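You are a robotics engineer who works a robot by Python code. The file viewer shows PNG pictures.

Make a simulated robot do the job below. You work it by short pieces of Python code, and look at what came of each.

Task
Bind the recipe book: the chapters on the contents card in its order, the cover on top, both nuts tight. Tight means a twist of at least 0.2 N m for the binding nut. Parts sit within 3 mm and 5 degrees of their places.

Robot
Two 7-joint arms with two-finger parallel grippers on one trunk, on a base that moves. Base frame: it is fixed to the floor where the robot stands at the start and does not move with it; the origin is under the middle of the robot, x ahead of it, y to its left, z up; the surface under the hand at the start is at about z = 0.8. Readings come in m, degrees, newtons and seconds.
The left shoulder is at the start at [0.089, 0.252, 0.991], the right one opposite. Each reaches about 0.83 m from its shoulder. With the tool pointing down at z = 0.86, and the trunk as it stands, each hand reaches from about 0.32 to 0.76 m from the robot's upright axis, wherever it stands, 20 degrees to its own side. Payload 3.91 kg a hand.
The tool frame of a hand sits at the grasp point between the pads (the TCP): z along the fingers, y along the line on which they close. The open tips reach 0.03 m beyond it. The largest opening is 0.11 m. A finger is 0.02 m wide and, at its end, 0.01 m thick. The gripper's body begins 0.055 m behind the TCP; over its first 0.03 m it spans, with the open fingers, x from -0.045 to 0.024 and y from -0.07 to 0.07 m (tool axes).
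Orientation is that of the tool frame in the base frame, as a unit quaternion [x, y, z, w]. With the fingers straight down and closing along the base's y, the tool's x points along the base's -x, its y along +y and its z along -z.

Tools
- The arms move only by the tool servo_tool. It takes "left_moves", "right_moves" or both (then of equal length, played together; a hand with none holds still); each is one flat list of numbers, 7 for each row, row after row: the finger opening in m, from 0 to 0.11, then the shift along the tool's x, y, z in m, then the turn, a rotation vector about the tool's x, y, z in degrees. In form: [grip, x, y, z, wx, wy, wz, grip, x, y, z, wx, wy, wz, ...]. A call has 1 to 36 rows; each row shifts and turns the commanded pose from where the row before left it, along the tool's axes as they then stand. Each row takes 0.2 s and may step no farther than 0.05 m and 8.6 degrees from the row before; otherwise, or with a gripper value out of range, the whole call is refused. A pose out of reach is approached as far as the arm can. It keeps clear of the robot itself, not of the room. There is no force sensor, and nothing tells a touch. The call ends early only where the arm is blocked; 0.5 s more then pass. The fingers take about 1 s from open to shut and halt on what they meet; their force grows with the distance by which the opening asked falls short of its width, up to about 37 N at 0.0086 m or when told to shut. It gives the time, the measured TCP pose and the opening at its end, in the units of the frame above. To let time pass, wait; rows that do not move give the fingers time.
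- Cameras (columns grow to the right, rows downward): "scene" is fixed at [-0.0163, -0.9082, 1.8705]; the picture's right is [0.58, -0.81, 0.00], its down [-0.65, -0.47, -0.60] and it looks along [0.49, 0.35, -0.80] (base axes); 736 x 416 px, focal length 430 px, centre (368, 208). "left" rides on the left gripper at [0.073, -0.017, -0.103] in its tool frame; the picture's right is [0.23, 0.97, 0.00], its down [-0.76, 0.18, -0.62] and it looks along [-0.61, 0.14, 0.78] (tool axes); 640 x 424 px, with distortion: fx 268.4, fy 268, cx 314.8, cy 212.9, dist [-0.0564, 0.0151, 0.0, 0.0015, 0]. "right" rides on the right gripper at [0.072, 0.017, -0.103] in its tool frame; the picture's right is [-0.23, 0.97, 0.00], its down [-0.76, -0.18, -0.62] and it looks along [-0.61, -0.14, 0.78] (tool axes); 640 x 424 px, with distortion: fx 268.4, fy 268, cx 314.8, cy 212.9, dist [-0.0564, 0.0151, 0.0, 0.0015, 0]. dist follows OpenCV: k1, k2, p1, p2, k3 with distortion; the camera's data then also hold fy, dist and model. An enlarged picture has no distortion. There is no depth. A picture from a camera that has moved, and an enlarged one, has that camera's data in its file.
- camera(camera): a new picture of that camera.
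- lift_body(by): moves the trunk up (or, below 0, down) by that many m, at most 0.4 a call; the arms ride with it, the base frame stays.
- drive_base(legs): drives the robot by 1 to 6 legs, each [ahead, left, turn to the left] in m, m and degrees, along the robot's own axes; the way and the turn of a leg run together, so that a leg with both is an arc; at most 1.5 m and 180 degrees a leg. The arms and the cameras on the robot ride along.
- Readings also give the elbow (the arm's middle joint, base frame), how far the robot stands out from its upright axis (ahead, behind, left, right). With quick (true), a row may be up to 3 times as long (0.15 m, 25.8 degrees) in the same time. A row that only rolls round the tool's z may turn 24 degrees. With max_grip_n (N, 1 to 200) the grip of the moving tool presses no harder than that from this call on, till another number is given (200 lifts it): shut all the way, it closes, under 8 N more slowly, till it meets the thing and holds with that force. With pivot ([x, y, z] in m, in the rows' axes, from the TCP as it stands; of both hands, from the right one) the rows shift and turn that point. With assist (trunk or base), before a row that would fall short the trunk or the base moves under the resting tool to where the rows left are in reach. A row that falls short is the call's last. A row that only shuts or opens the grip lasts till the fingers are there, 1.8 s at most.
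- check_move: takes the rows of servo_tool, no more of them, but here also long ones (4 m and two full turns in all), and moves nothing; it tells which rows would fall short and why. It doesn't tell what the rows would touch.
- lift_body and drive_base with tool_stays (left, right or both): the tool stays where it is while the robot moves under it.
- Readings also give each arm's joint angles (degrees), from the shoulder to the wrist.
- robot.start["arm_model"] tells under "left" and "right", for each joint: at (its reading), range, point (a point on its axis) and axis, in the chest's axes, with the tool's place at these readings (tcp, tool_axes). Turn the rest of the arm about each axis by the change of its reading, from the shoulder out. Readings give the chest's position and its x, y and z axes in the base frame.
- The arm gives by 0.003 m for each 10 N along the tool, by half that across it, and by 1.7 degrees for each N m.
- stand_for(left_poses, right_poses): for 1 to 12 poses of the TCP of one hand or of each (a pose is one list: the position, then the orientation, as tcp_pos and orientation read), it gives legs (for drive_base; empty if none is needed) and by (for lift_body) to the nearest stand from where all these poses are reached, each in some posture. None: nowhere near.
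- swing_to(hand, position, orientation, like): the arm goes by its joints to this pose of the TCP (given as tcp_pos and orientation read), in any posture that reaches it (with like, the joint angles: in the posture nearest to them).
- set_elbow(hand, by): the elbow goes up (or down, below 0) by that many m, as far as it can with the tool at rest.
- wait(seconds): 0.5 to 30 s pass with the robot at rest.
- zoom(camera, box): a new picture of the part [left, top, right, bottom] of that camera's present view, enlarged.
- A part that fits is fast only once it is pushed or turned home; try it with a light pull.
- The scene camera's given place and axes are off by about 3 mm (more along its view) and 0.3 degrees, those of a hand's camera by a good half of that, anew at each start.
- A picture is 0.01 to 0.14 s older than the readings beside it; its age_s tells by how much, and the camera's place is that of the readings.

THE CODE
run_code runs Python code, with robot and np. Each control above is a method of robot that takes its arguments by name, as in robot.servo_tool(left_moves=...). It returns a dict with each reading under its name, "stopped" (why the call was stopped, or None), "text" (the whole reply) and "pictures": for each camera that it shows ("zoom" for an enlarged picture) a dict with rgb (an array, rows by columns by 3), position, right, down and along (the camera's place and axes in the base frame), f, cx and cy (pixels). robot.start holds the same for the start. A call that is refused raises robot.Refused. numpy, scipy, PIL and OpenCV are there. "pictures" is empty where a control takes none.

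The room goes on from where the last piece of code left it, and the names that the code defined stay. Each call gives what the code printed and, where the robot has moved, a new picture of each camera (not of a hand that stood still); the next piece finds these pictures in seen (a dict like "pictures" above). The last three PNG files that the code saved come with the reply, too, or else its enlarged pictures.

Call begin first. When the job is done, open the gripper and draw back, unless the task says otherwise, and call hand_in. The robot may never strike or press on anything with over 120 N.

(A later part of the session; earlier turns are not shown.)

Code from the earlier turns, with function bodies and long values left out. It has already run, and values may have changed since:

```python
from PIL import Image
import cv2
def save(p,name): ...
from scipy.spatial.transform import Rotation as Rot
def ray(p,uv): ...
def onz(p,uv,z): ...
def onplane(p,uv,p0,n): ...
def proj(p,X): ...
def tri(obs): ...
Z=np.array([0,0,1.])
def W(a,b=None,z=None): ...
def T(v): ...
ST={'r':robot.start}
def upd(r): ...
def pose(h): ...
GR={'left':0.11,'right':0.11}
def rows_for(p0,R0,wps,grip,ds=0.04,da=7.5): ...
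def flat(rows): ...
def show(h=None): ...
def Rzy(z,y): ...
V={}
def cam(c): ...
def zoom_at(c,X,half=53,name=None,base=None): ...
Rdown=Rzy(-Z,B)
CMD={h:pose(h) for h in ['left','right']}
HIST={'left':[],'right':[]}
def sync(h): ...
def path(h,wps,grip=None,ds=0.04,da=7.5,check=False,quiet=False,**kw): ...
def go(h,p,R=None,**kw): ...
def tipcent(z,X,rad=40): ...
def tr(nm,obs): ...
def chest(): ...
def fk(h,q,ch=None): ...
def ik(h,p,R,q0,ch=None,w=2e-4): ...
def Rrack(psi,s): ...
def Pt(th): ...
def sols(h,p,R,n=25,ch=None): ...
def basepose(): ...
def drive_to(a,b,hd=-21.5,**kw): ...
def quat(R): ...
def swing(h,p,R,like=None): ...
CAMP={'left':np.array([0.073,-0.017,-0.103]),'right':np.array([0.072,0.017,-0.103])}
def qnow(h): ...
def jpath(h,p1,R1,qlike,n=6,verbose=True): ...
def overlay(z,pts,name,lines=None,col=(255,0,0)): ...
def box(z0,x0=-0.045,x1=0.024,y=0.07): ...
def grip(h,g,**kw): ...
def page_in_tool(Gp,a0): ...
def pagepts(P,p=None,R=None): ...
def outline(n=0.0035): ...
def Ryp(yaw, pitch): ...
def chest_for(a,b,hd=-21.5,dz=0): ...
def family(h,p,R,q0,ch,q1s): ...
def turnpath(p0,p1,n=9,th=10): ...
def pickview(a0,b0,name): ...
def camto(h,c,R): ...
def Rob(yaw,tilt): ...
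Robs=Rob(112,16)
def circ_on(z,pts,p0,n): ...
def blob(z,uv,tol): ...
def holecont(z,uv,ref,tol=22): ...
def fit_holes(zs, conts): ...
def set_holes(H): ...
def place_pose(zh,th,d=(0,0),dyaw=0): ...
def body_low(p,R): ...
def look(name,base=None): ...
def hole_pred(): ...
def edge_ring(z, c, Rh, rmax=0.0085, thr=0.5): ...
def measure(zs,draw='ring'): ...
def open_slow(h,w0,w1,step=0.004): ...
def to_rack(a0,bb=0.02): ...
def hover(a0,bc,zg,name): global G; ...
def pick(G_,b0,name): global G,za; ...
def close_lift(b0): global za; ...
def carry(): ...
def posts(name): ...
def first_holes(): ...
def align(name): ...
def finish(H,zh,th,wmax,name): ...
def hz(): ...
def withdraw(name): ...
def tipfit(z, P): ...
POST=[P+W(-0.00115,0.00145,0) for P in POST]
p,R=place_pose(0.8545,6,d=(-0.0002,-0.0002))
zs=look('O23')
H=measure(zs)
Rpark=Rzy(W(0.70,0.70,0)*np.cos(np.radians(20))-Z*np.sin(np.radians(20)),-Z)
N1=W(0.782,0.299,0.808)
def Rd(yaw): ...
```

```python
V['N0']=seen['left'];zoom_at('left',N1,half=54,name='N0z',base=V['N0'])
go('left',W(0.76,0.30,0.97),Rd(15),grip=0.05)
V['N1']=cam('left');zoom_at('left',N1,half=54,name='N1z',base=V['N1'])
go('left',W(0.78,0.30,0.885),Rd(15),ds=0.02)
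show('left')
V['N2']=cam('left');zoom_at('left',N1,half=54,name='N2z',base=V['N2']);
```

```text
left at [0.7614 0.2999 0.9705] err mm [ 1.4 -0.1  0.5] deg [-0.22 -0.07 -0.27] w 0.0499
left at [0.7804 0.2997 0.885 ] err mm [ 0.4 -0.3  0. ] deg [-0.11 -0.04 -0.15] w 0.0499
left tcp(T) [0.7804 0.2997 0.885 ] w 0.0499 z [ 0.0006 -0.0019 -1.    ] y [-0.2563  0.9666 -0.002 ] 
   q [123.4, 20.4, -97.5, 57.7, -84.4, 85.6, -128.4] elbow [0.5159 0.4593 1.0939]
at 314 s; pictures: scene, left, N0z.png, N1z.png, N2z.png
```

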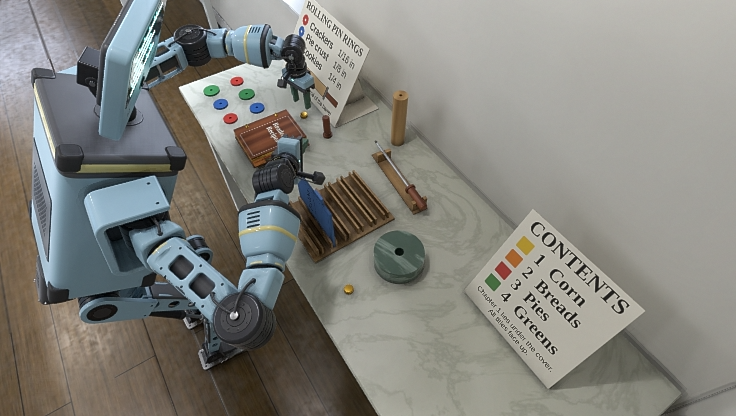

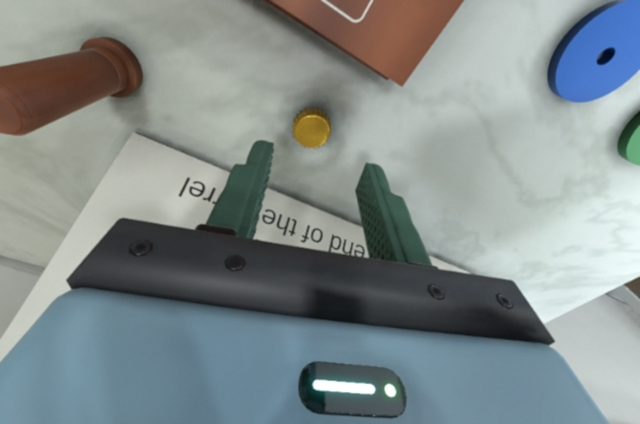

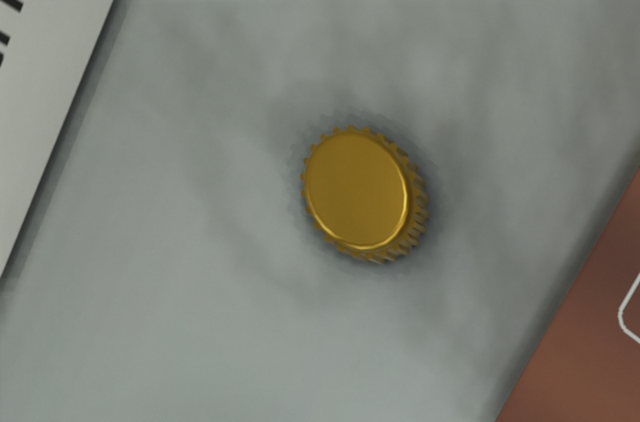

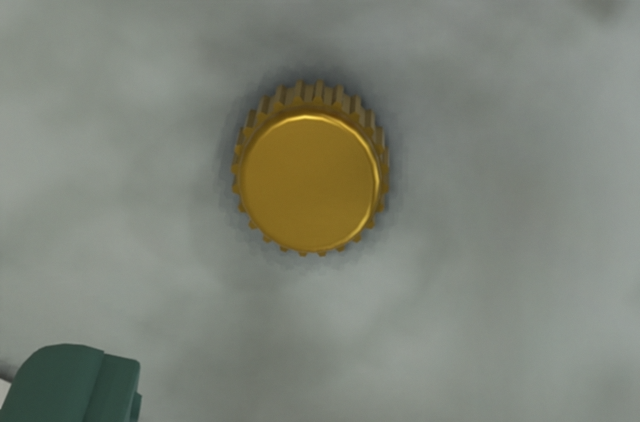

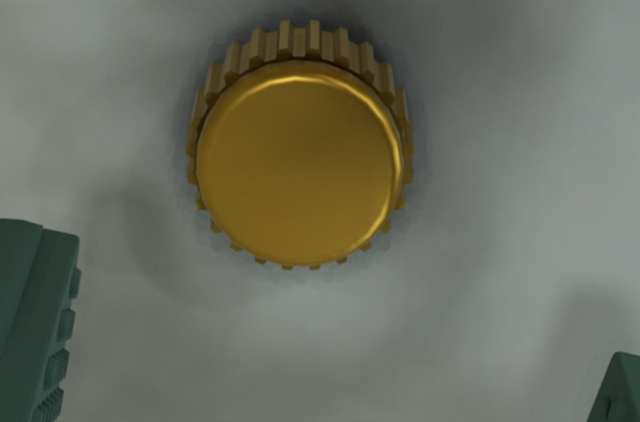

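```python
X=tr('nut top',[('N0z',(357,190)),('N1z',(309,179)),('N2z',(299,166))])
for zt in (0.814,0.817,0.82):
    print(zt,[T(onz(V[k],uv,zt)) for k,uv in [('N0z',(357,190)),('N1z',(309,179)),('N2z',(299,166))]], np.linalg.norm(onz(V['N2z'],(197,166),zt)-onz(V['N2z'],(402,168),zt)))
zoom_at('right',N1,half=54,name='Nr')
def tool_cam(h,z):
    # a picture's camera in the tool frame, with the nominal mount
    p,R=pose(h);base=cam(h);Rw=np.stack([base['right'],base['down'],base['along']],1)
    Rm={'left':np.array([[0.2279,0.9737,0],[-0.7607,0.1782,-0.6241],[-0.6077,0.1421,0.7813]]).T,'right':np.array([[-0.2268,0.9739,0],[-0.7594,-0.1769,-0.6261],[-0.6098,-0.142,0.7797]]).T}[h]
    d=dict(z);d['position']=CAMP[h].copy();d['right'],d['down'],d['along']=Rm.T;return d
zf=robot.zoom(camera='left',box=[220,100,420,232])['pictures']['zoom'];V['Lf']=zf
zt_=tool_cam('left',zf)
overlay(zt_,[(0,0,0.03),(0,0,0)],'Lf',[[np.array([0.01,y,-0.02]),np.array([0.01,y,0.03]),np.array([-0.01,y,0.03]),np.array([-0.01,y,-0.02])] for y in (-0.025,0.025)])
print(pose('left')[1].T@(cam('left')['position']-pose('left')[0]),pose('left')[1].T@np.stack([zf['right'],zf['down'],zf['along']],1))
```

```text
nut top [0.7703 0.2904 0.8324] [0.0013, 0.0015, 0.0009]
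0.814 [array([0.7766, 0.29  , 0.814 ]), array([0.7759, 0.2938, 0.814 ]), array([0.7759, 0.293 , 0.814 ])] 0.023522998833419333
0.817 [array([0.7757, 0.2899, 0.817 ]), array([0.775 , 0.2935, 0.817 ]), array([0.7749, 0.2925, 0.817 ])] 0.023116495397357936
0.82 [array([0.7748, 0.2898, 0.82  ]), array([0.774 , 0.2932, 0.82  ]), array([0.7738, 0.2919, 0.82  ])] 0.022709991961296548
[ 0.0726 -0.0186 -0.1026] [[ 0.2271 -0.7623 -0.606 ]
 [ 0.9738  0.1771  0.1423]
 [-0.0011 -0.6225  0.7826]]
at 314 s; pictures: Nr.png, Lf.png
```

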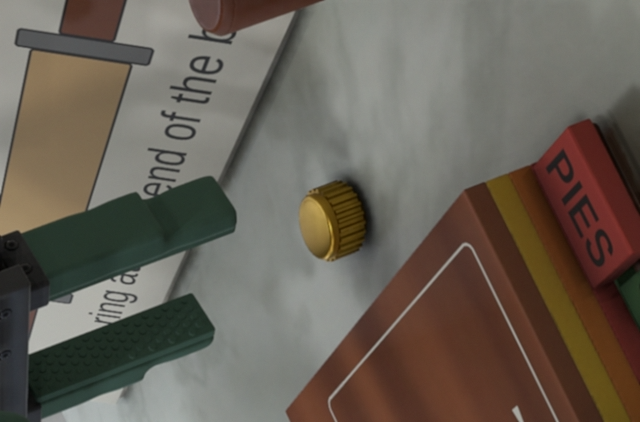

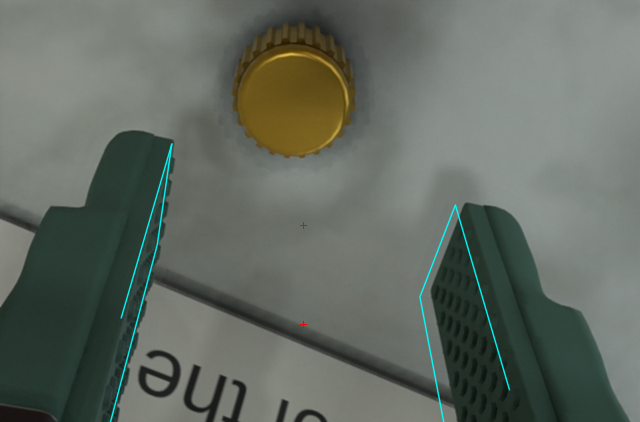

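```python
z=V['N2z']
foot=onz(z,(300,21),0.800);print('foot near edge',T(foot))
for zt in (0.813,0.815,0.817): print(zt,T(onz(z,(299,166),zt)),np.linalg.norm((onz(z,(299,166),zt)-foot)[:2]))
print('knurl dia',np.linalg.norm(onz(z,(186,150),0.812)-onz(z,(414,150),0.812)))
Rn=Rd(15)
c=W(0.7754,0.2927,0.84)-Rn[:,1]*0.0008-Rn[:,0]*0.0005
go('left',c,Rn,ds=0.012)
def nutview(name,zc=0.0185):
    zf=robot.zoom(camera='left',box=[240,120,400,226])['pictures']['zoom'];V[name]=zf
    zt_=tool_cam('left',zf);zt_['position']=zt_['position']+np.array([-0.0006,-0.0008,0]);V[name+'t']=zt_
    w=ST['r']['left_width']/2;ts=np.linspace(0,2*np.pi,40)
    overlay(zt_,[(0,0,zc)],name,[[np.array([0.0092,y,-0.02]),np.array([0.0092,y,0.03]),np.array([-0.0092,y,0.03])] for y in (-w,w)]+[np.c_[0.0116*np.cos(ts),0.0116*np.sin(ts),zc+0*ts]])
nutview('Lf2',0.84-0.8145)
```

```text
foot near edge [0.7654 0.2874 0.8   ]
0.813 [0.7763 0.2931 0.813 ] 0.01232267547903412
0.815 [0.7756 0.2928 0.815 ] 0.011540567264885705
0.817 [0.7749 0.2925 0.817 ] 0.01075850875073249
knurl dia 0.026280572504374166
left at [0.7777 0.2934 0.839 ] err mm [ 1.6  1.4 -1. ] deg [-0.07 -0.14 -0.15] w 0.0499
at 315 s; pictures: scene, left, Lf2.png
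```

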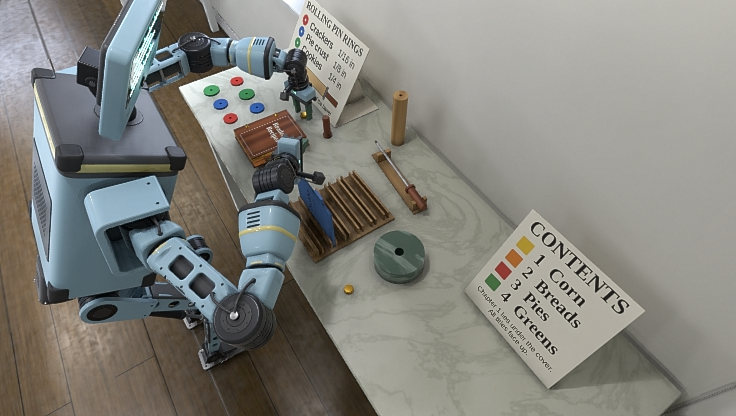

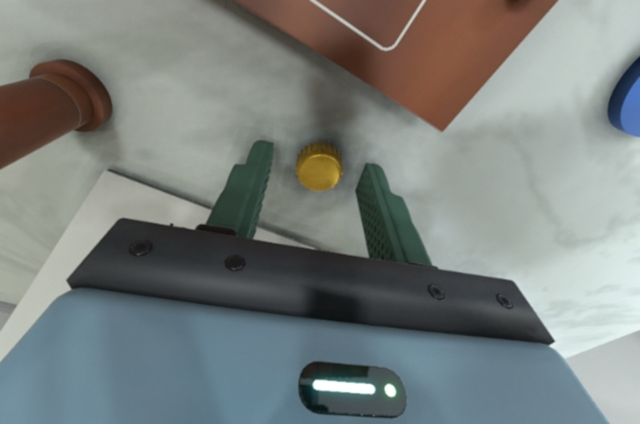

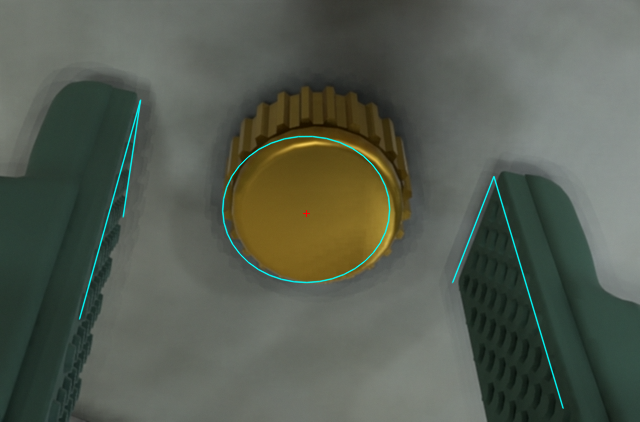

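```python
zt_=V['Lf2t'];print(onz(zt_,(318,86),0.039),onz(zt_,(317,205),0.0255),onz(zt_,(317,205),0.027))
c=c+Rn[:,1]*0.0013+Rn[:,0]*0.0005-Z*0.006
go('left',c,Rn,ds=0.003)
nutview('Lf3',0.8335-0.8135)
zoom_at('right',N1,half=54,name='Nr');
```

```text
[ 0.0127 -0.0012  0.039 ] [0.0015 0.0012 0.0255] [0.0007 0.0015 0.027 ]
left at [0.7773 0.2929 0.8323] err mm [ 2.1 -0.3 -1.7] deg [-0.11 -0.04 -0.15] w 0.0499
at 316 s; pictures: scene, left, Lf3.png, Nr.png
```

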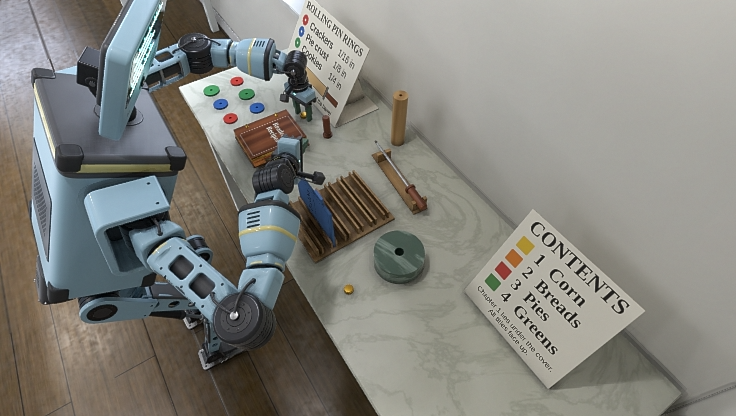

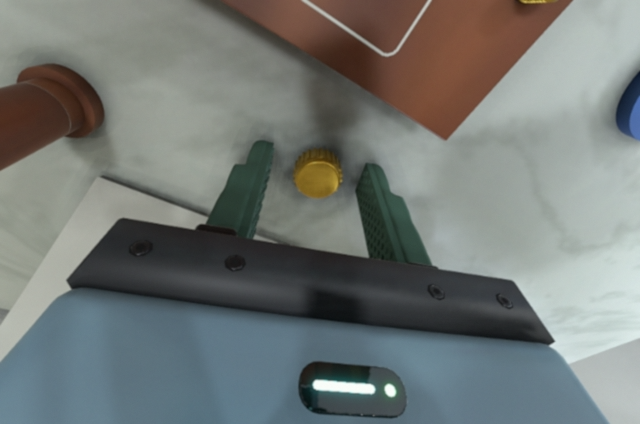

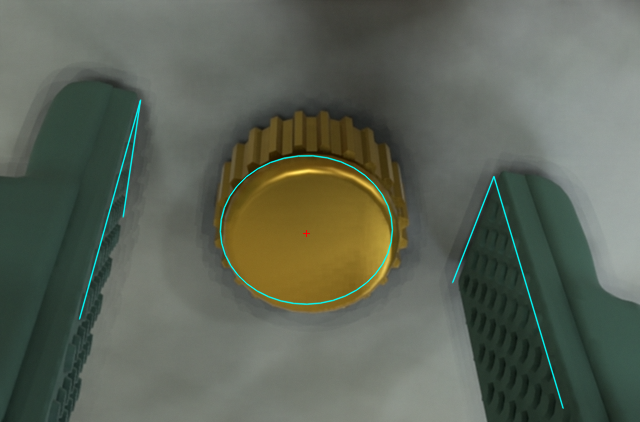

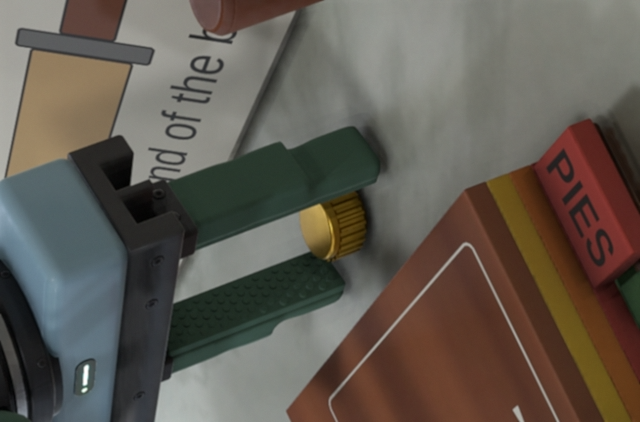

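```python
grip('left',0.0,max_grip_n=25)
nutview('Lf4',0.0195)
go('left',c+Z*0.08,Rn,ds=0.02)
nutview('Lf5',0.0195)
```

```text
left width 0.0244 [0.7776 0.2935 0.8323]
left at [0.7766 0.293  0.9098] err mm [ 1.4 -0.2 -4.2] deg [-0.11 -0.04 -0.27] w 0.0247
at 319 s; pictures: scene, left, Lf4.png, Lf5.png
```

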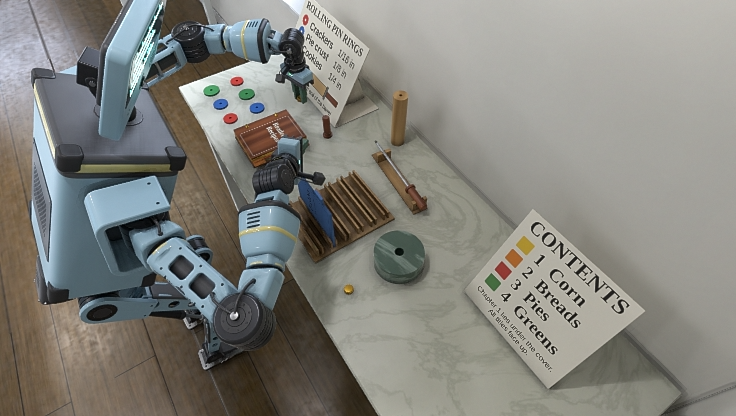

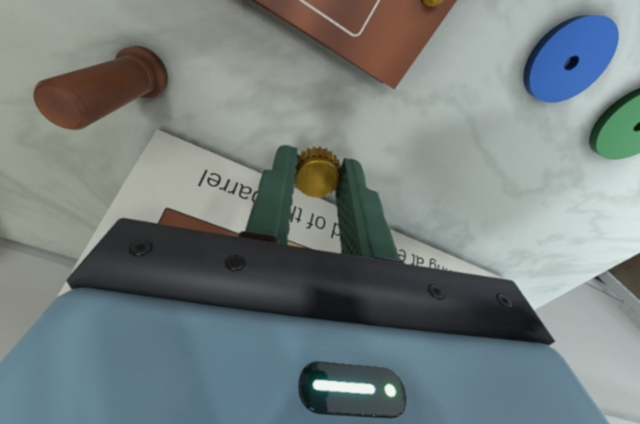

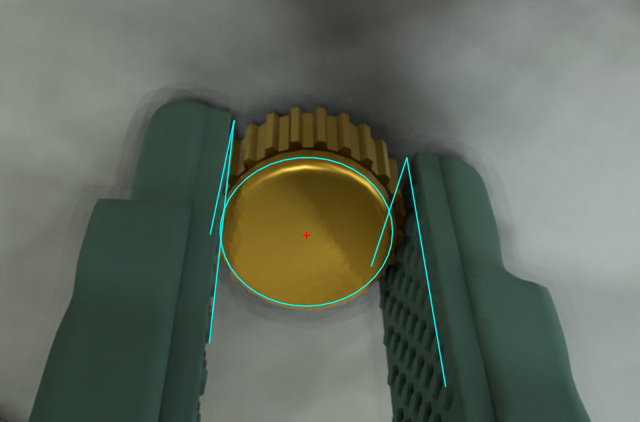

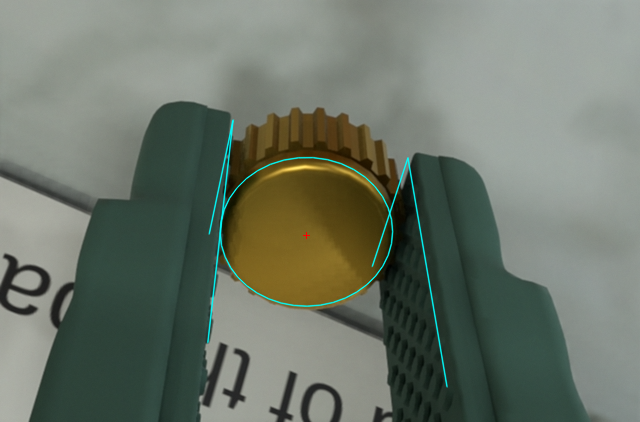

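```python
go('left',W(0.74,0.25,0.97),Rn)
drive_to(0.04,0.25)
def Rhold(az,dn): 
    z=W(np.cos(np.radians(az)),np.sin(np.radians(az)),0)*np.cos(np.radians(dn))-Z*np.sin(np.radians(dn));return Rzy(z,-Z)
Rh_=Rhold(45,28)
Ph=W(0.565,0.19,0.90)-Rh_[:,2]*0.03
show()
q,e=ik('right',Ph,Rh_,qnow('right'));print(np.round(q),e,T(fk('right',q)[2][[3,5]]))
path('right',[(Ph+Z*0.08,Rh_),(Ph,Rh_)],check=True)
for P in POST:
    q,e=ik('left',P+Z*0.03,Rd(15),qnow('left'));print(np.round(q),e,T(fk('left',q)[2][[3,5]]))
```

```text
left at [0.7414 0.2505 0.9672] err mm [ 1.4  0.5 -2.8] deg [ 0.04 -0.11 -0.15] w 0.0247
base (array([0.0422, 0.2502]), -21.4)
left tcp(T) [0.6558 0.3821 0.9679] w 0.0247 z [ 0.0012 -0.0038 -1.    ] y [-0.2563  0.9666 -0.004 ] 
   q [130.6, 20.3, -95.1, 68.6, -80.7, 91.7, -117.3] elbow [0.4287 0.588  1.1413]
right tcp(T) [0.5188 0.0428 1.0694] w 0.0001 z [ 0.6663  0.6619 -0.3435] y [-0.2441 -0.2417 -0.9391] 
   q [107.8, 78.6, -66.2, 136.2, -106.8, 32.4, 114.5] elbow [ 0.2046 -0.325   1.0812]
[  88.   49.  -70.  129. -147.   46.  133.] 4.899255559364886e-07 [[ 0.3204 -0.2347  0.9683]
 [ 0.4276  0.0526  1.0032]]
6 every row is in reach
[125.  19. -98.  89. -86.  84. -96.] 2.0101140677922718e-07 [[0.4335 0.5819 1.1089]
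 [0.5689 0.3064 1.077 ]]
[ 123.    5.  -98.   52.  -84.   86. -119.] 1.9949357234213358e-07 [[0.444  0.5035 1.0973]
 [0.6791 0.3045 1.077 ]]
at 322 s; pictures: scene, right, left
```

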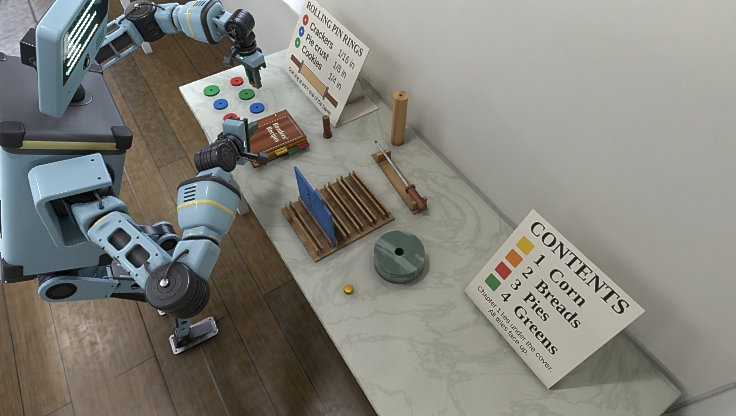

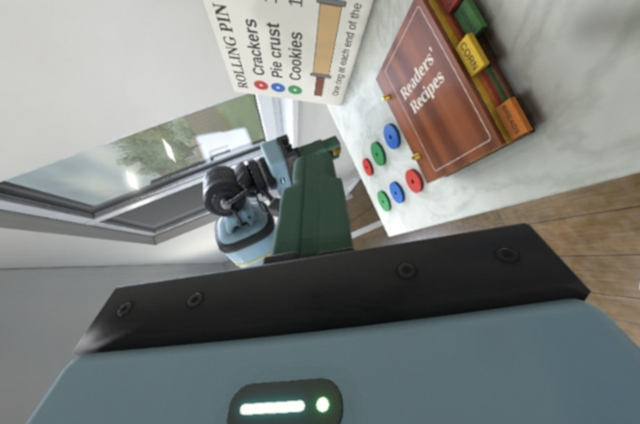

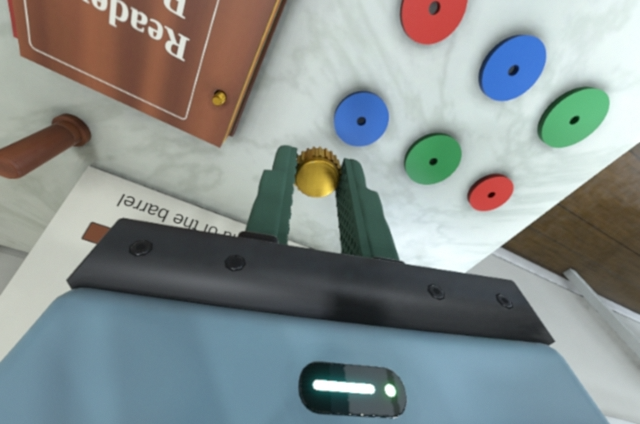

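```python
def roll(h,deg,dz=0.0,step=20,**kw):
    n=max(1,int(np.ceil(abs(deg)/(step if dz==0 else min(step,8.5)))));rows=[[GR[h],0,0,dz/n,0,0,deg/n]]*n
    for i in range(0,n,36):
        r=upd(robot.servo_tool(**{h+'_moves':flat(rows[i:i+36])},**kw))
        if r.get('stopped') or 'out of reach' in r['text']: print(r['text']);sync(h);return r
    p,R=CMD[h];CMD[h]=(p+R[:,2]*dz,R@Rot.from_rotvec([0,0,np.radians(deg)]).as_matrix())
    pm,Rm=pose(h);print(h,'at',T(pm),'err mm',np.round(1000*T(pm-CMD[h][0]),1),'deg',np.round(np.degrees(T(Rot.from_matrix(Rm@CMD[h][1].T).as_rotvec())),2),'w',r[h+'_width'],'J7',r[h+'_joint angles'][6])
    return r
path('right',[(Ph+Z*0.08,Rh_),(Ph-Z*0.025,Rh_)],ds=0.025)
go('left',POST[1]+Z*0.12,Rd(15))
roll('left',-270)
go('left',POST[1]+Z*0.075,Rd(285))
show()
zoom_at('right',POST[1]+Z*0.025,half=70,name='Nr');
V['P1']=cam('left');zoom_at('left',POST[1]+Z*0.015,half=80,name='P1z',base=V['P1']);
```

```text
right at [0.5458 0.172  0.8874] err mm [-0.4  0.7 -1.7] deg [-0.12 -0.19 -0.01] w 0.0001
left at [0.6788 0.3039 0.9779] err mm [-0.2 -0.5  0.9] deg [-0.22 -0.07 -0.15] w 0.0247
left at [0.6798 0.3012 0.975 ] err mm [ 0.7 -3.3 -2. ] deg [ 0.26 -0.26 -0.31] w 0.0247 J7 147.4
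left at [0.6799 0.3031 0.9316] err mm [ 0.8 -1.4 -0.4] deg [ 0.26 -0.26 -0.31] w 0.0247
left tcp(T) [0.6799 0.3031 0.9316] w 0.0247 z [ 0.0045  0.0044 -1.    ] y [0.9673 0.2536 0.0055] 
   q [133.4, 3.7, -110.5, 51.5, -68.1, 83.0, 148.8] elbow [0.4397 0.4962 1.149 ]
right tcp(T) [0.5459 0.1721 0.8874] w 0.0001 z [ 0.6261  0.6232 -0.4687] y [-0.329  -0.3338 -0.8834] 
   q [89.5, 49.6, -75.9, 127.6, -152.5, 42.9, 136.9] elbow [ 0.3204 -0.2382  0.9642]
at 330 s; pictures: scene, right, left, Nr.png, P1z.png
```

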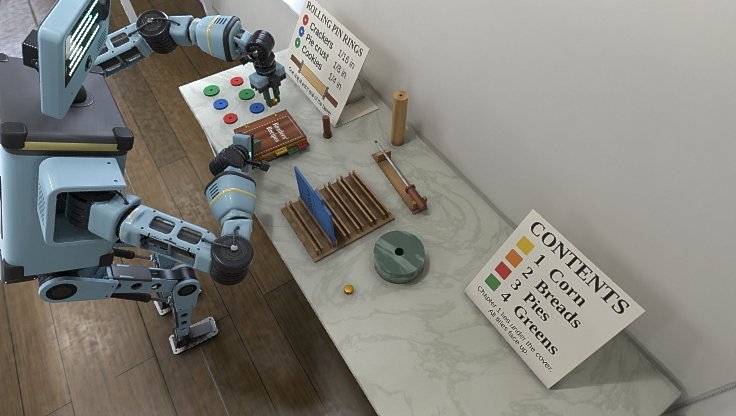

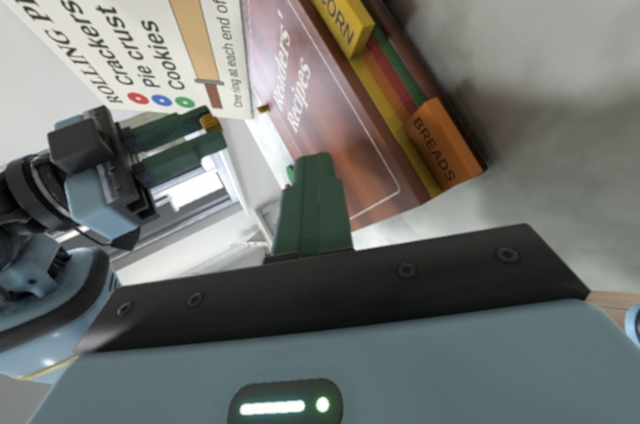

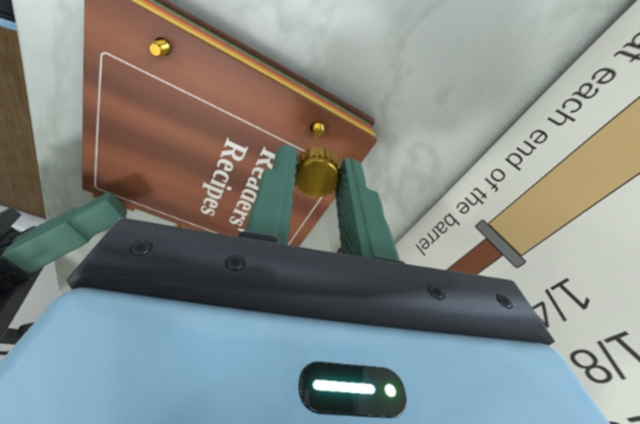

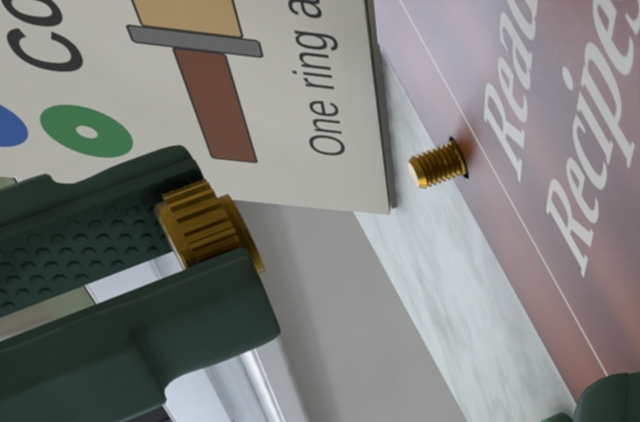

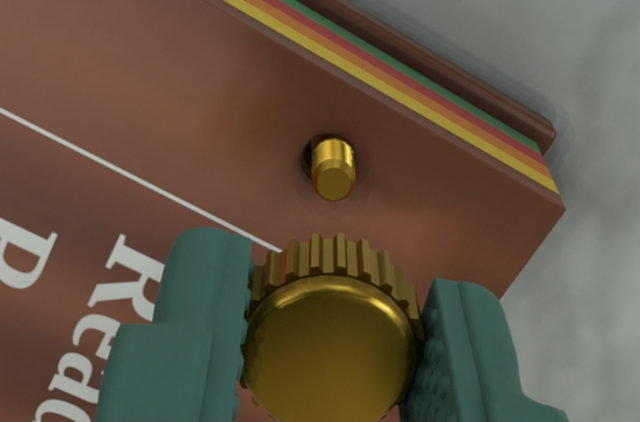

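```python
def lcal(z):
    d=tool_cam('left',z);d['position']=d['position']+np.array([-0.0006,-0.0008,0]);return d
zt_=lcal(V['P1z'])
for h in (0.073,0.0746,0.076): print('post in tool',onz(zt_,(333,182),h))
for h in (0.0165,0.018,0.0195): print('nut top outline',h,onz(lcal(V['Lf5']),(307,230),h))
for h in (0.028,0.029,0.030): print('knurl foot near',h,onz(lcal(V['Lf5']),(310,107),h))
z=V['Nr'];p,R=pose('left')
n=POST[1]-z['position'];n[2]=0;n/=np.linalg.norm(n);lat=np.cross(Z,n)
for nm,uv in [('tip',(417,173)),('post base',(458,158)),('collar R',(229,195)),('collar L',(265,271)),('knurl foot R',(203,179)),('knurl top R',(163,193)),('top R',(155,205))]:
    X=onplane(z,uv,POST[1],n);print(nm,round((X-POST[1])@lat,4),round(X[2],4))
print('tool axis lateral',(p+R[:,2]*0.03-POST[1])@lat,T(lat))
```

```text
post in tool [0.0036 0.0006 0.073 ]
post in tool [0.0029 0.0008 0.0746]
post in tool [0.0024 0.0009 0.076 ]
nut top outline 0.0165 [ 0.0026 -0.0005  0.0165]
nut top outline 0.018 [ 0.0017 -0.0003  0.018 ]
nut top outline 0.0195 [ 0.0008 -0.0001  0.0195]
knurl foot near 0.028 [ 0.0143 -0.0028  0.028 ]
knurl foot near 0.029 [ 0.0138 -0.0027  0.029 ]
knurl foot near 0.03 [ 0.0134 -0.0026  0.03  ]
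tip -0.0016 0.858
post base -0.0014 0.8473
collar R -0.0114 0.9002
collar L 0.0062 0.9002
knurl foot R -0.0162 0.9038
knurl top R -0.0164 0.913
top R -0.0147 0.9157
tool axis lateral -0.0014845884116433713 [-0.8626  0.5058  0.    ]
at 330 s; pictures: none, as the robot has not moved
```

```python
p,R=CMD['left']
go('left',p+R@np.array([0.0021,0.0009,0.012]),R,ds=0.01)
z=robot.zoom(camera='left',box=[260,110,380,190])['pictures']['zoom'];V['P2z']=z
ts=np.linspace(0,2*np.pi,40);hh=pose('left')[0][2]-0.857
overlay(lcal(z),[(0.0014,-0.0002,hh)],'P2z',[np.c_[0.0014+0.003*np.cos(ts),-0.0002+0.003*np.sin(ts),hh+0*ts]])
p,R=CMD['left']
go('left',p-Z*0.027,R,ds=0.008)
def side(name,P,half=54,dz=0.008):
    z=zoom_at('right',P+Z*dz,half=half);V[name]=z
    n=P-z['position'];n[2]=0;n/=np.linalg.norm(n);lat=np.cross(Z,n)
    s=0.00008;N=640;M=560
    uu,vv=np.meshgrid(np.arange(N),np.arange(M))
    X=np.array([P[0],P[1],0.885])+(-(uu-N/2)*s)[...,None]*lat-(vv*s)[...,None]*Z
    uv=proj(z,X.reshape(-1,3)).reshape(M,N,2).astype(np.float32)
    im=cv2.remap(z['rgb'],uv[...,0],uv[...,1],cv2.INTER_CUBIC)
    im=np.clip(255*(im/255.)**0.75,0,255).astype(np.uint8)
    for k in range(845,886,5):
        v=int((0.885-k/1000)/s);cv2.line(im,(0,v),(14,v),(255,255,255),1);cv2.putText(im,str(k),(16,v+4),0,0.4,(255,255,255),1)
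    for k in range(-20,21,5):
        u=int(N/2+k/1000/s);cv2.line(im,(u,M-12),(u,M),(255,255,255),1)
    Image.fromarray(im).save(name+'.png');return im
side('S2',POST[1]);
```

```text
left at [0.6804 0.3066 0.9181] err mm [ 1.  -0.2 -1.9] deg [ 0.1  -0.05  0.18] w 0.0247
left at [0.6788 0.3057 0.893 ] err mm [-0.6 -1.1  0. ] deg [ 0.05 -0.15  0.18] w 0.0247
at 332 s; pictures: scene, left, P2z.png, S2.png
```

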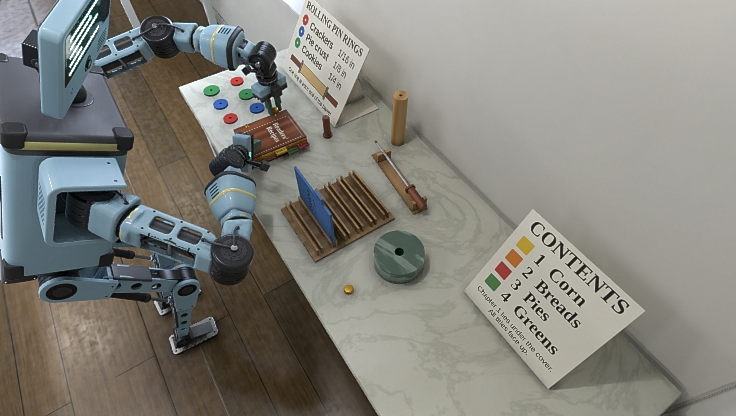

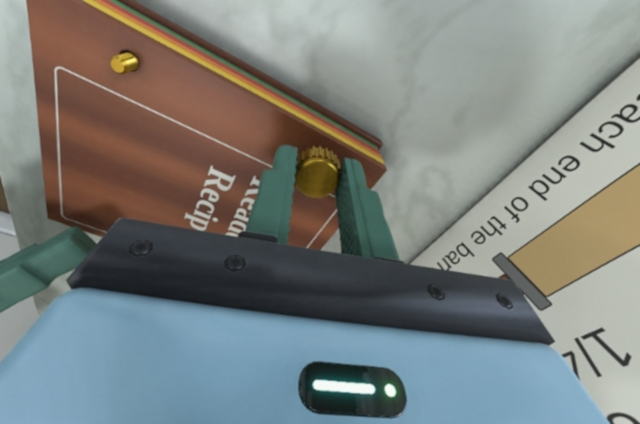

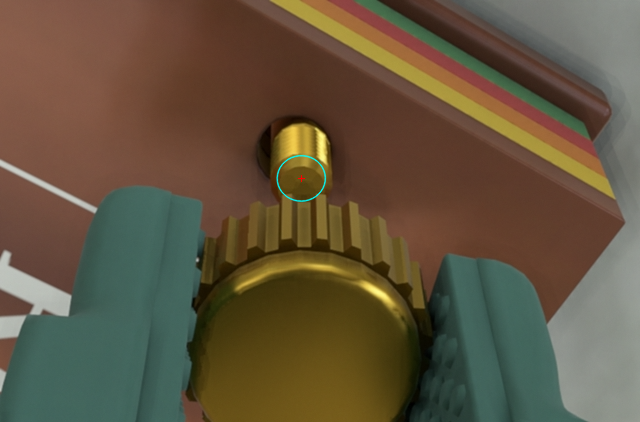

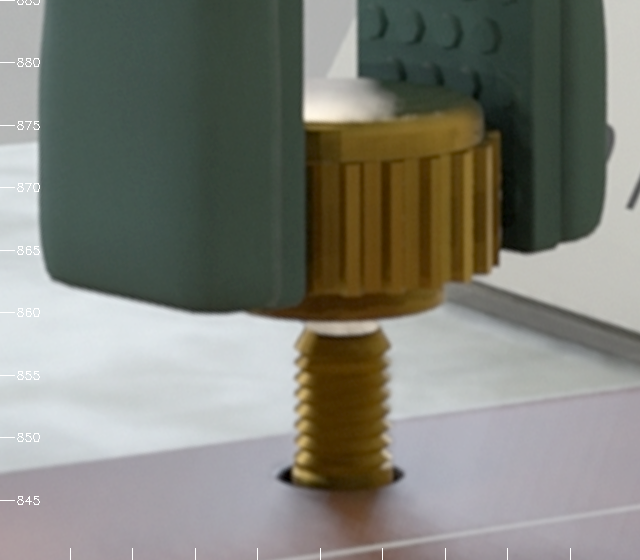

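```python
ims=[]
for dz in (0.004,0.002):
    p,R=CMD['left'];go('left',p-Z*dz,R,ds=0.0015)
    ims.append(side('S3',POST[1])[:,80:600])
Image.fromarray(np.hstack(ims)).save('S3.png')
```

```text
left at [0.68   0.3044 0.8884] err mm [ 0.6 -2.3 -0.6] deg [ 0.1  -0.05  0.18] w 0.0247
left at [0.679  0.3048 0.8861] err mm [-0.4 -2.  -0.9] deg [ 0.1  -0.05  0.18] w 0.0247
at 334 s; pictures: scene, left, S3.png
```

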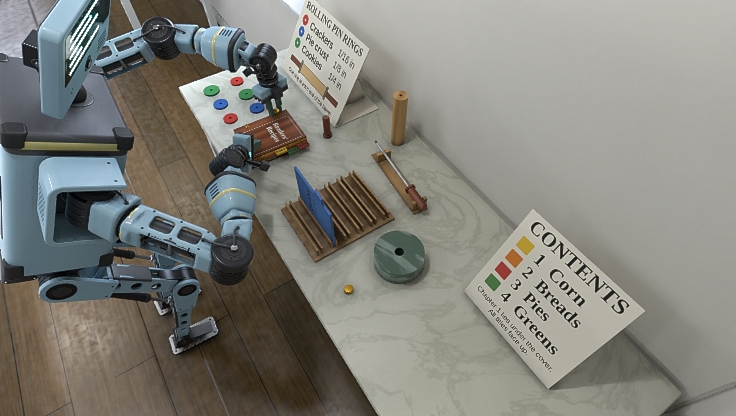

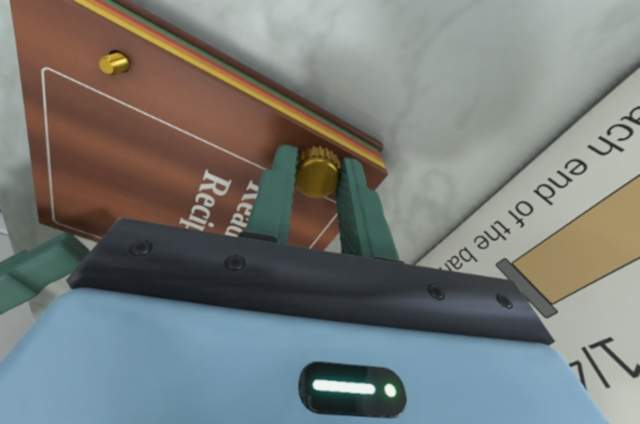

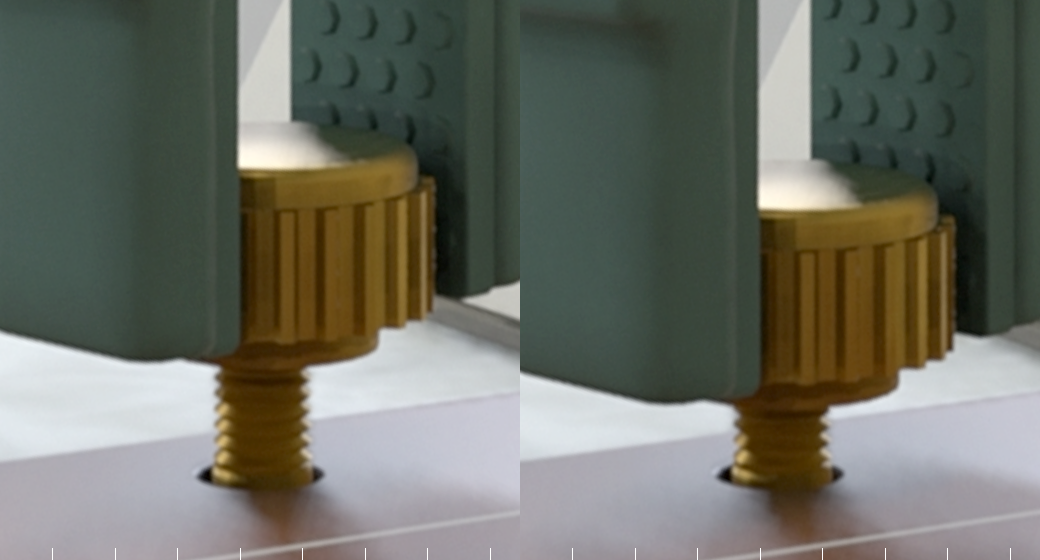

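```python
ims=[]
for k,dz in enumerate((0.002,0.002)):
    p,R=CMD['left'];go('left',p-Z*dz+(lat*0.0006 if k==0 else 0),R,ds=0.001)
    ims.append(side('S3',POST[1])[:,0:600])
Image.fromarray(np.hstack(ims)).save('S3.png')
```

```text
left at [0.6791 0.3047 0.8826] err mm [ 0.2 -2.4 -2.4] deg [ 0.1  -0.05  0.18] w 0.0247
left at [0.6791 0.3047 0.8826] err mm [ 0.2 -2.4 -0.4] deg [ 0.1  -0.05  0.18] w 0.0247
at 335 s; pictures: scene, S3.png
```

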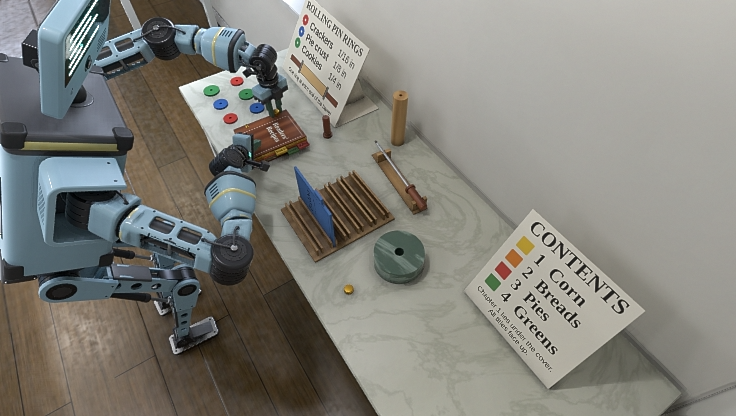

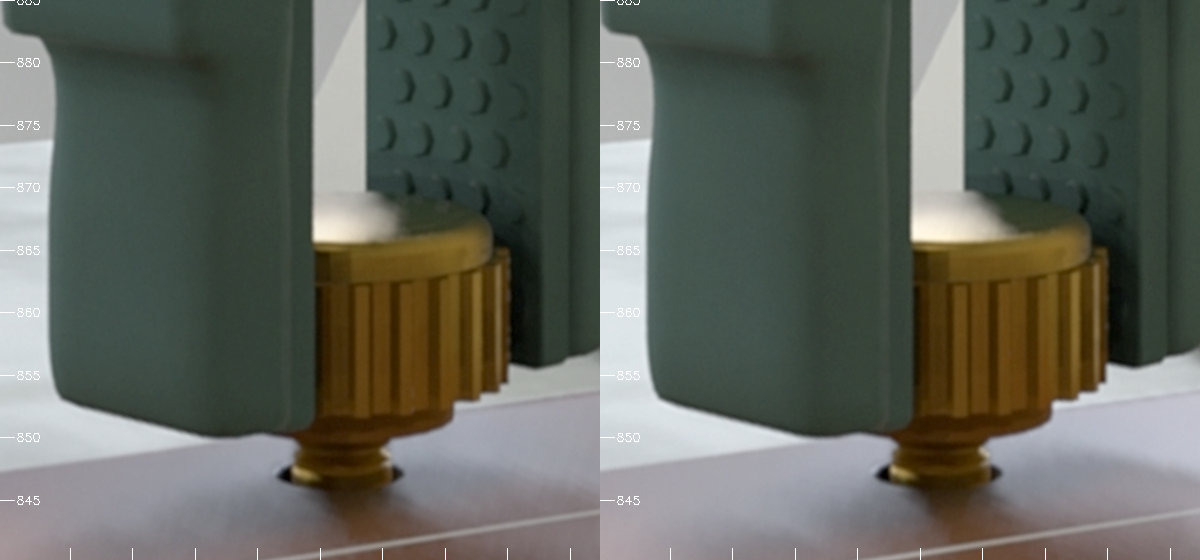

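```python
p,R=CMD['right']
for dz in (0.014,0.017,0.019,0.021,0.023):
    go('right',p-Z*dz,R,ds=0.004)
    z=robot.zoom(camera='right',box=[200,60,440,220])['pictures']['zoom']
    if dz>0.018 and HIST['right'][-1][2]>1.0: break
save(z,'hold.png')
side('S3',POST[1]);
```

```text
right at [0.5475 0.1704 0.8745] err mm [ 1.3 -0.8 -0.6] deg [-0.12 -0.19 -0.01] w 0.0001
right at [0.5474 0.17   0.8705] err mm [ 1.1 -1.2 -1.6] deg [-0.12 -0.19 -0.01] w 0.0001
right at [0.546  0.1697 0.8686] err mm [-0.3 -1.6 -1.5] deg [-0.12 -0.19 -0.01] w 0.0001
right at [0.5468 0.1706 0.8685] err mm [ 0.6 -0.7  0.4] deg [-0.12 -0.19 -0.01] w 0.0001
right at [0.5467 0.1705 0.8684] err mm [ 0.5 -0.7  2.3] deg [ 0.03 -0.23 -0.03] w 0.0001
at 338 s; pictures: scene, right, hold.png, S3.png
```

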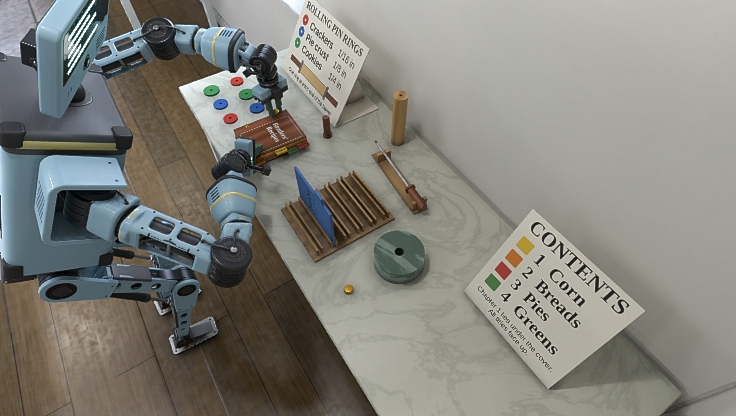

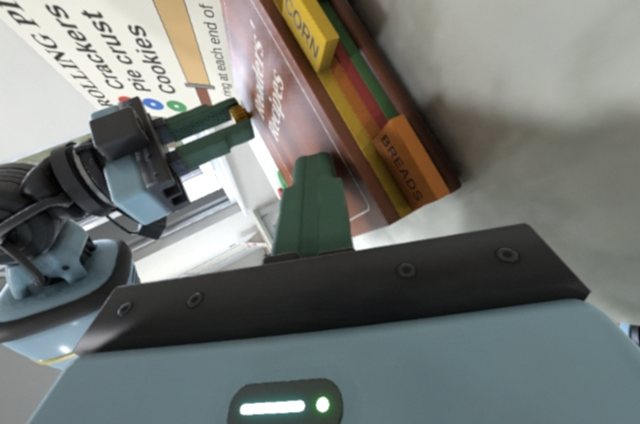

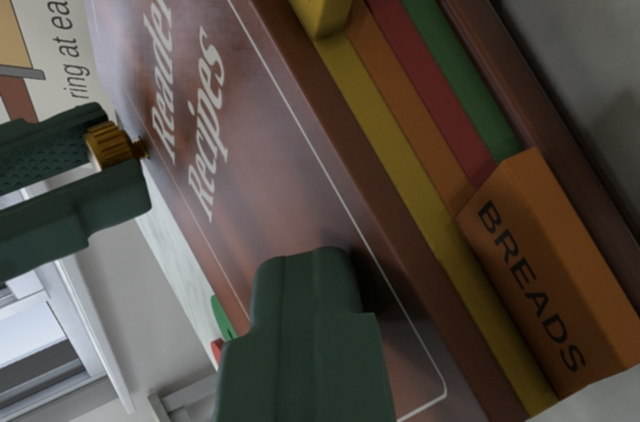

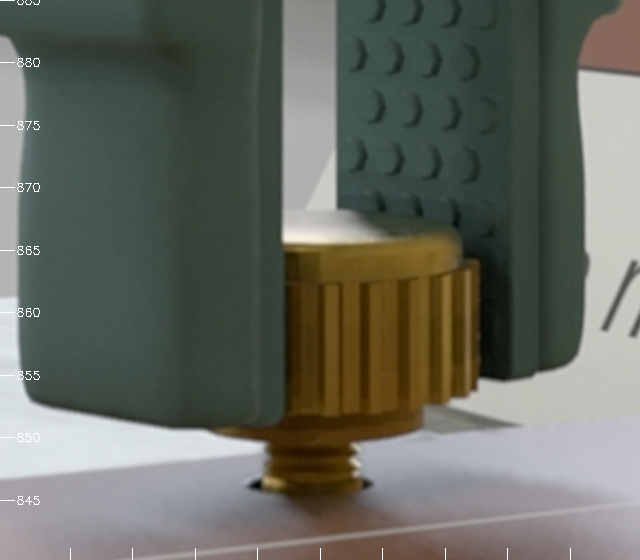

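```python
ECC=np.array([0.0011,-0.0002,0.0])
def screw(deg,dz,step=7.5):
    p,R=CMD['left'];c=p+R@ECC;n=max(1,int(np.ceil(abs(deg)/step)));wps=[]
    for t in np.linspace(0,1,n+1)[1:]:
        Rk=R@Rot.from_rotvec([0,0,np.radians(deg*t)]).as_matrix();wps.append((c-Rk@ECC-Z*dz*t,Rk))
    r=path('left',wps,da=8.0);print('   J7',r['left_joint angles'][6]);return r
def topview():
    return robot.zoom(camera='left',box=[262,125,372,198])['pictures']['zoom']['rgb']
t0=topview()
screw(90,0.0003)
side('S4',POST[1]);t1=topview()
Image.fromarray(np.hstack([t0[:,100:540],t1[:,100:540]])).save('top.png')
```

```text
left at [0.679  0.3047 0.8823] err mm [ 1.5 -2.8 -0.4] deg [-0.04 -0.25  0.08] w 0.0247
   J7 60.6
at 341 s; pictures: scene, left, S4.png, top.png
```

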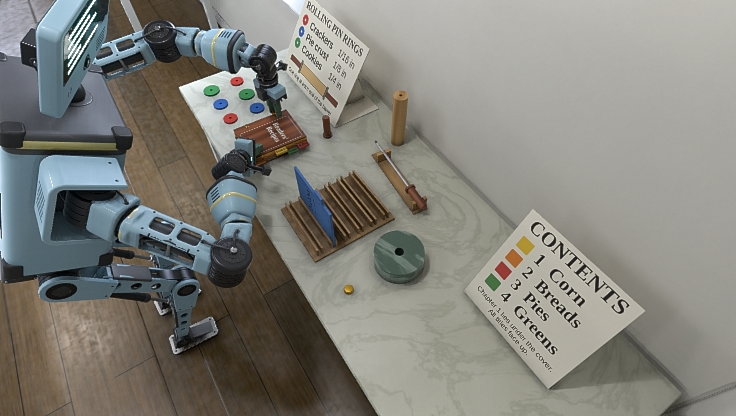

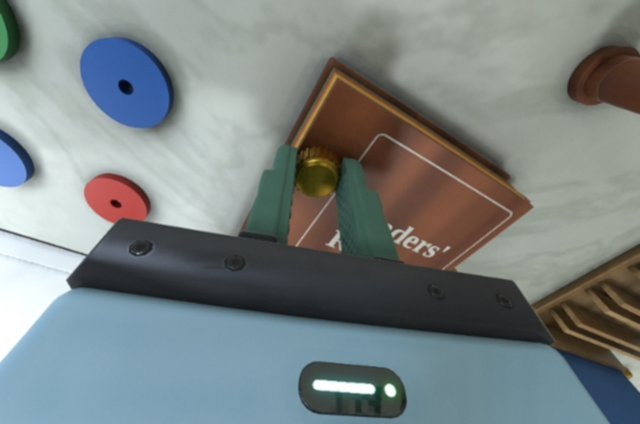

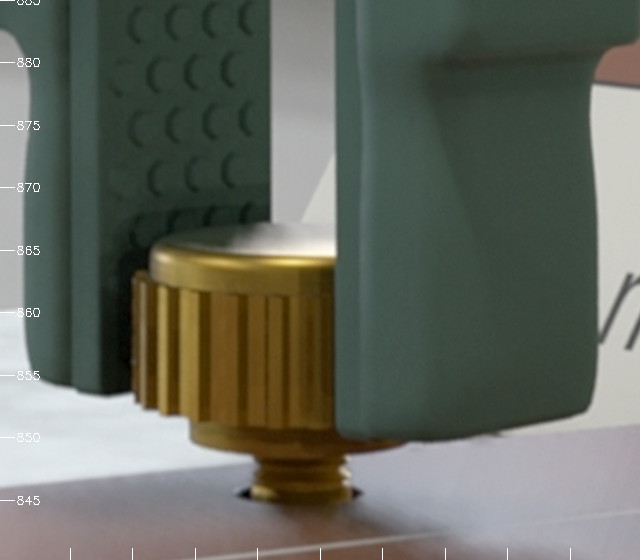

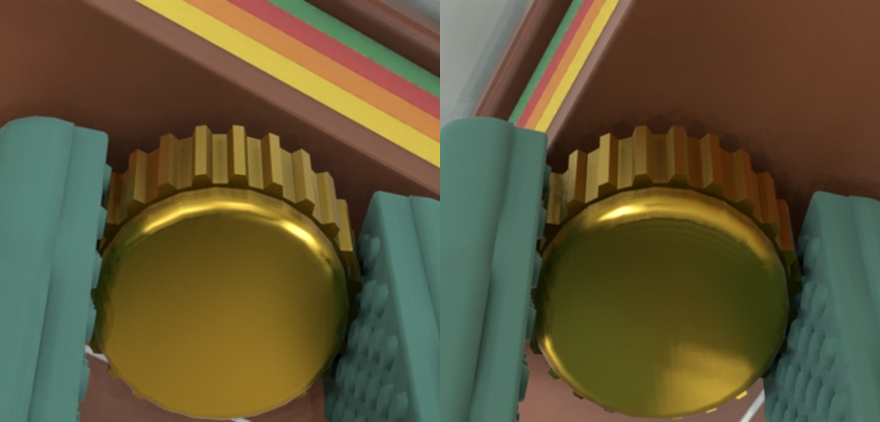

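```python
screw(110,0.00045)
a1=side('S4',POST[1]);t0=topview()
screw(108,0.00045)
a2=side('S4',POST[1]);t1=topview()
Image.fromarray(np.hstack([a1,a2])).save('S4.png')
Image.fromarray(np.hstack([t0[:,100:540],t1[:,100:540]])).save('top.png')
```

```text
left at [0.6783 0.3057 0.8816] err mm [-0.  -3.5 -0.6] deg [-0.14 -0.18 -0.06] w 0.0247
   J7 -49.2
left at [0.6785 0.3057 0.8812] err mm [-1.  -2.1 -0.6] deg [-0.11  0.12 -0.17] w 0.0247
   J7 -157.4
at 348 s; pictures: scene, left, S4.png, top.png
```

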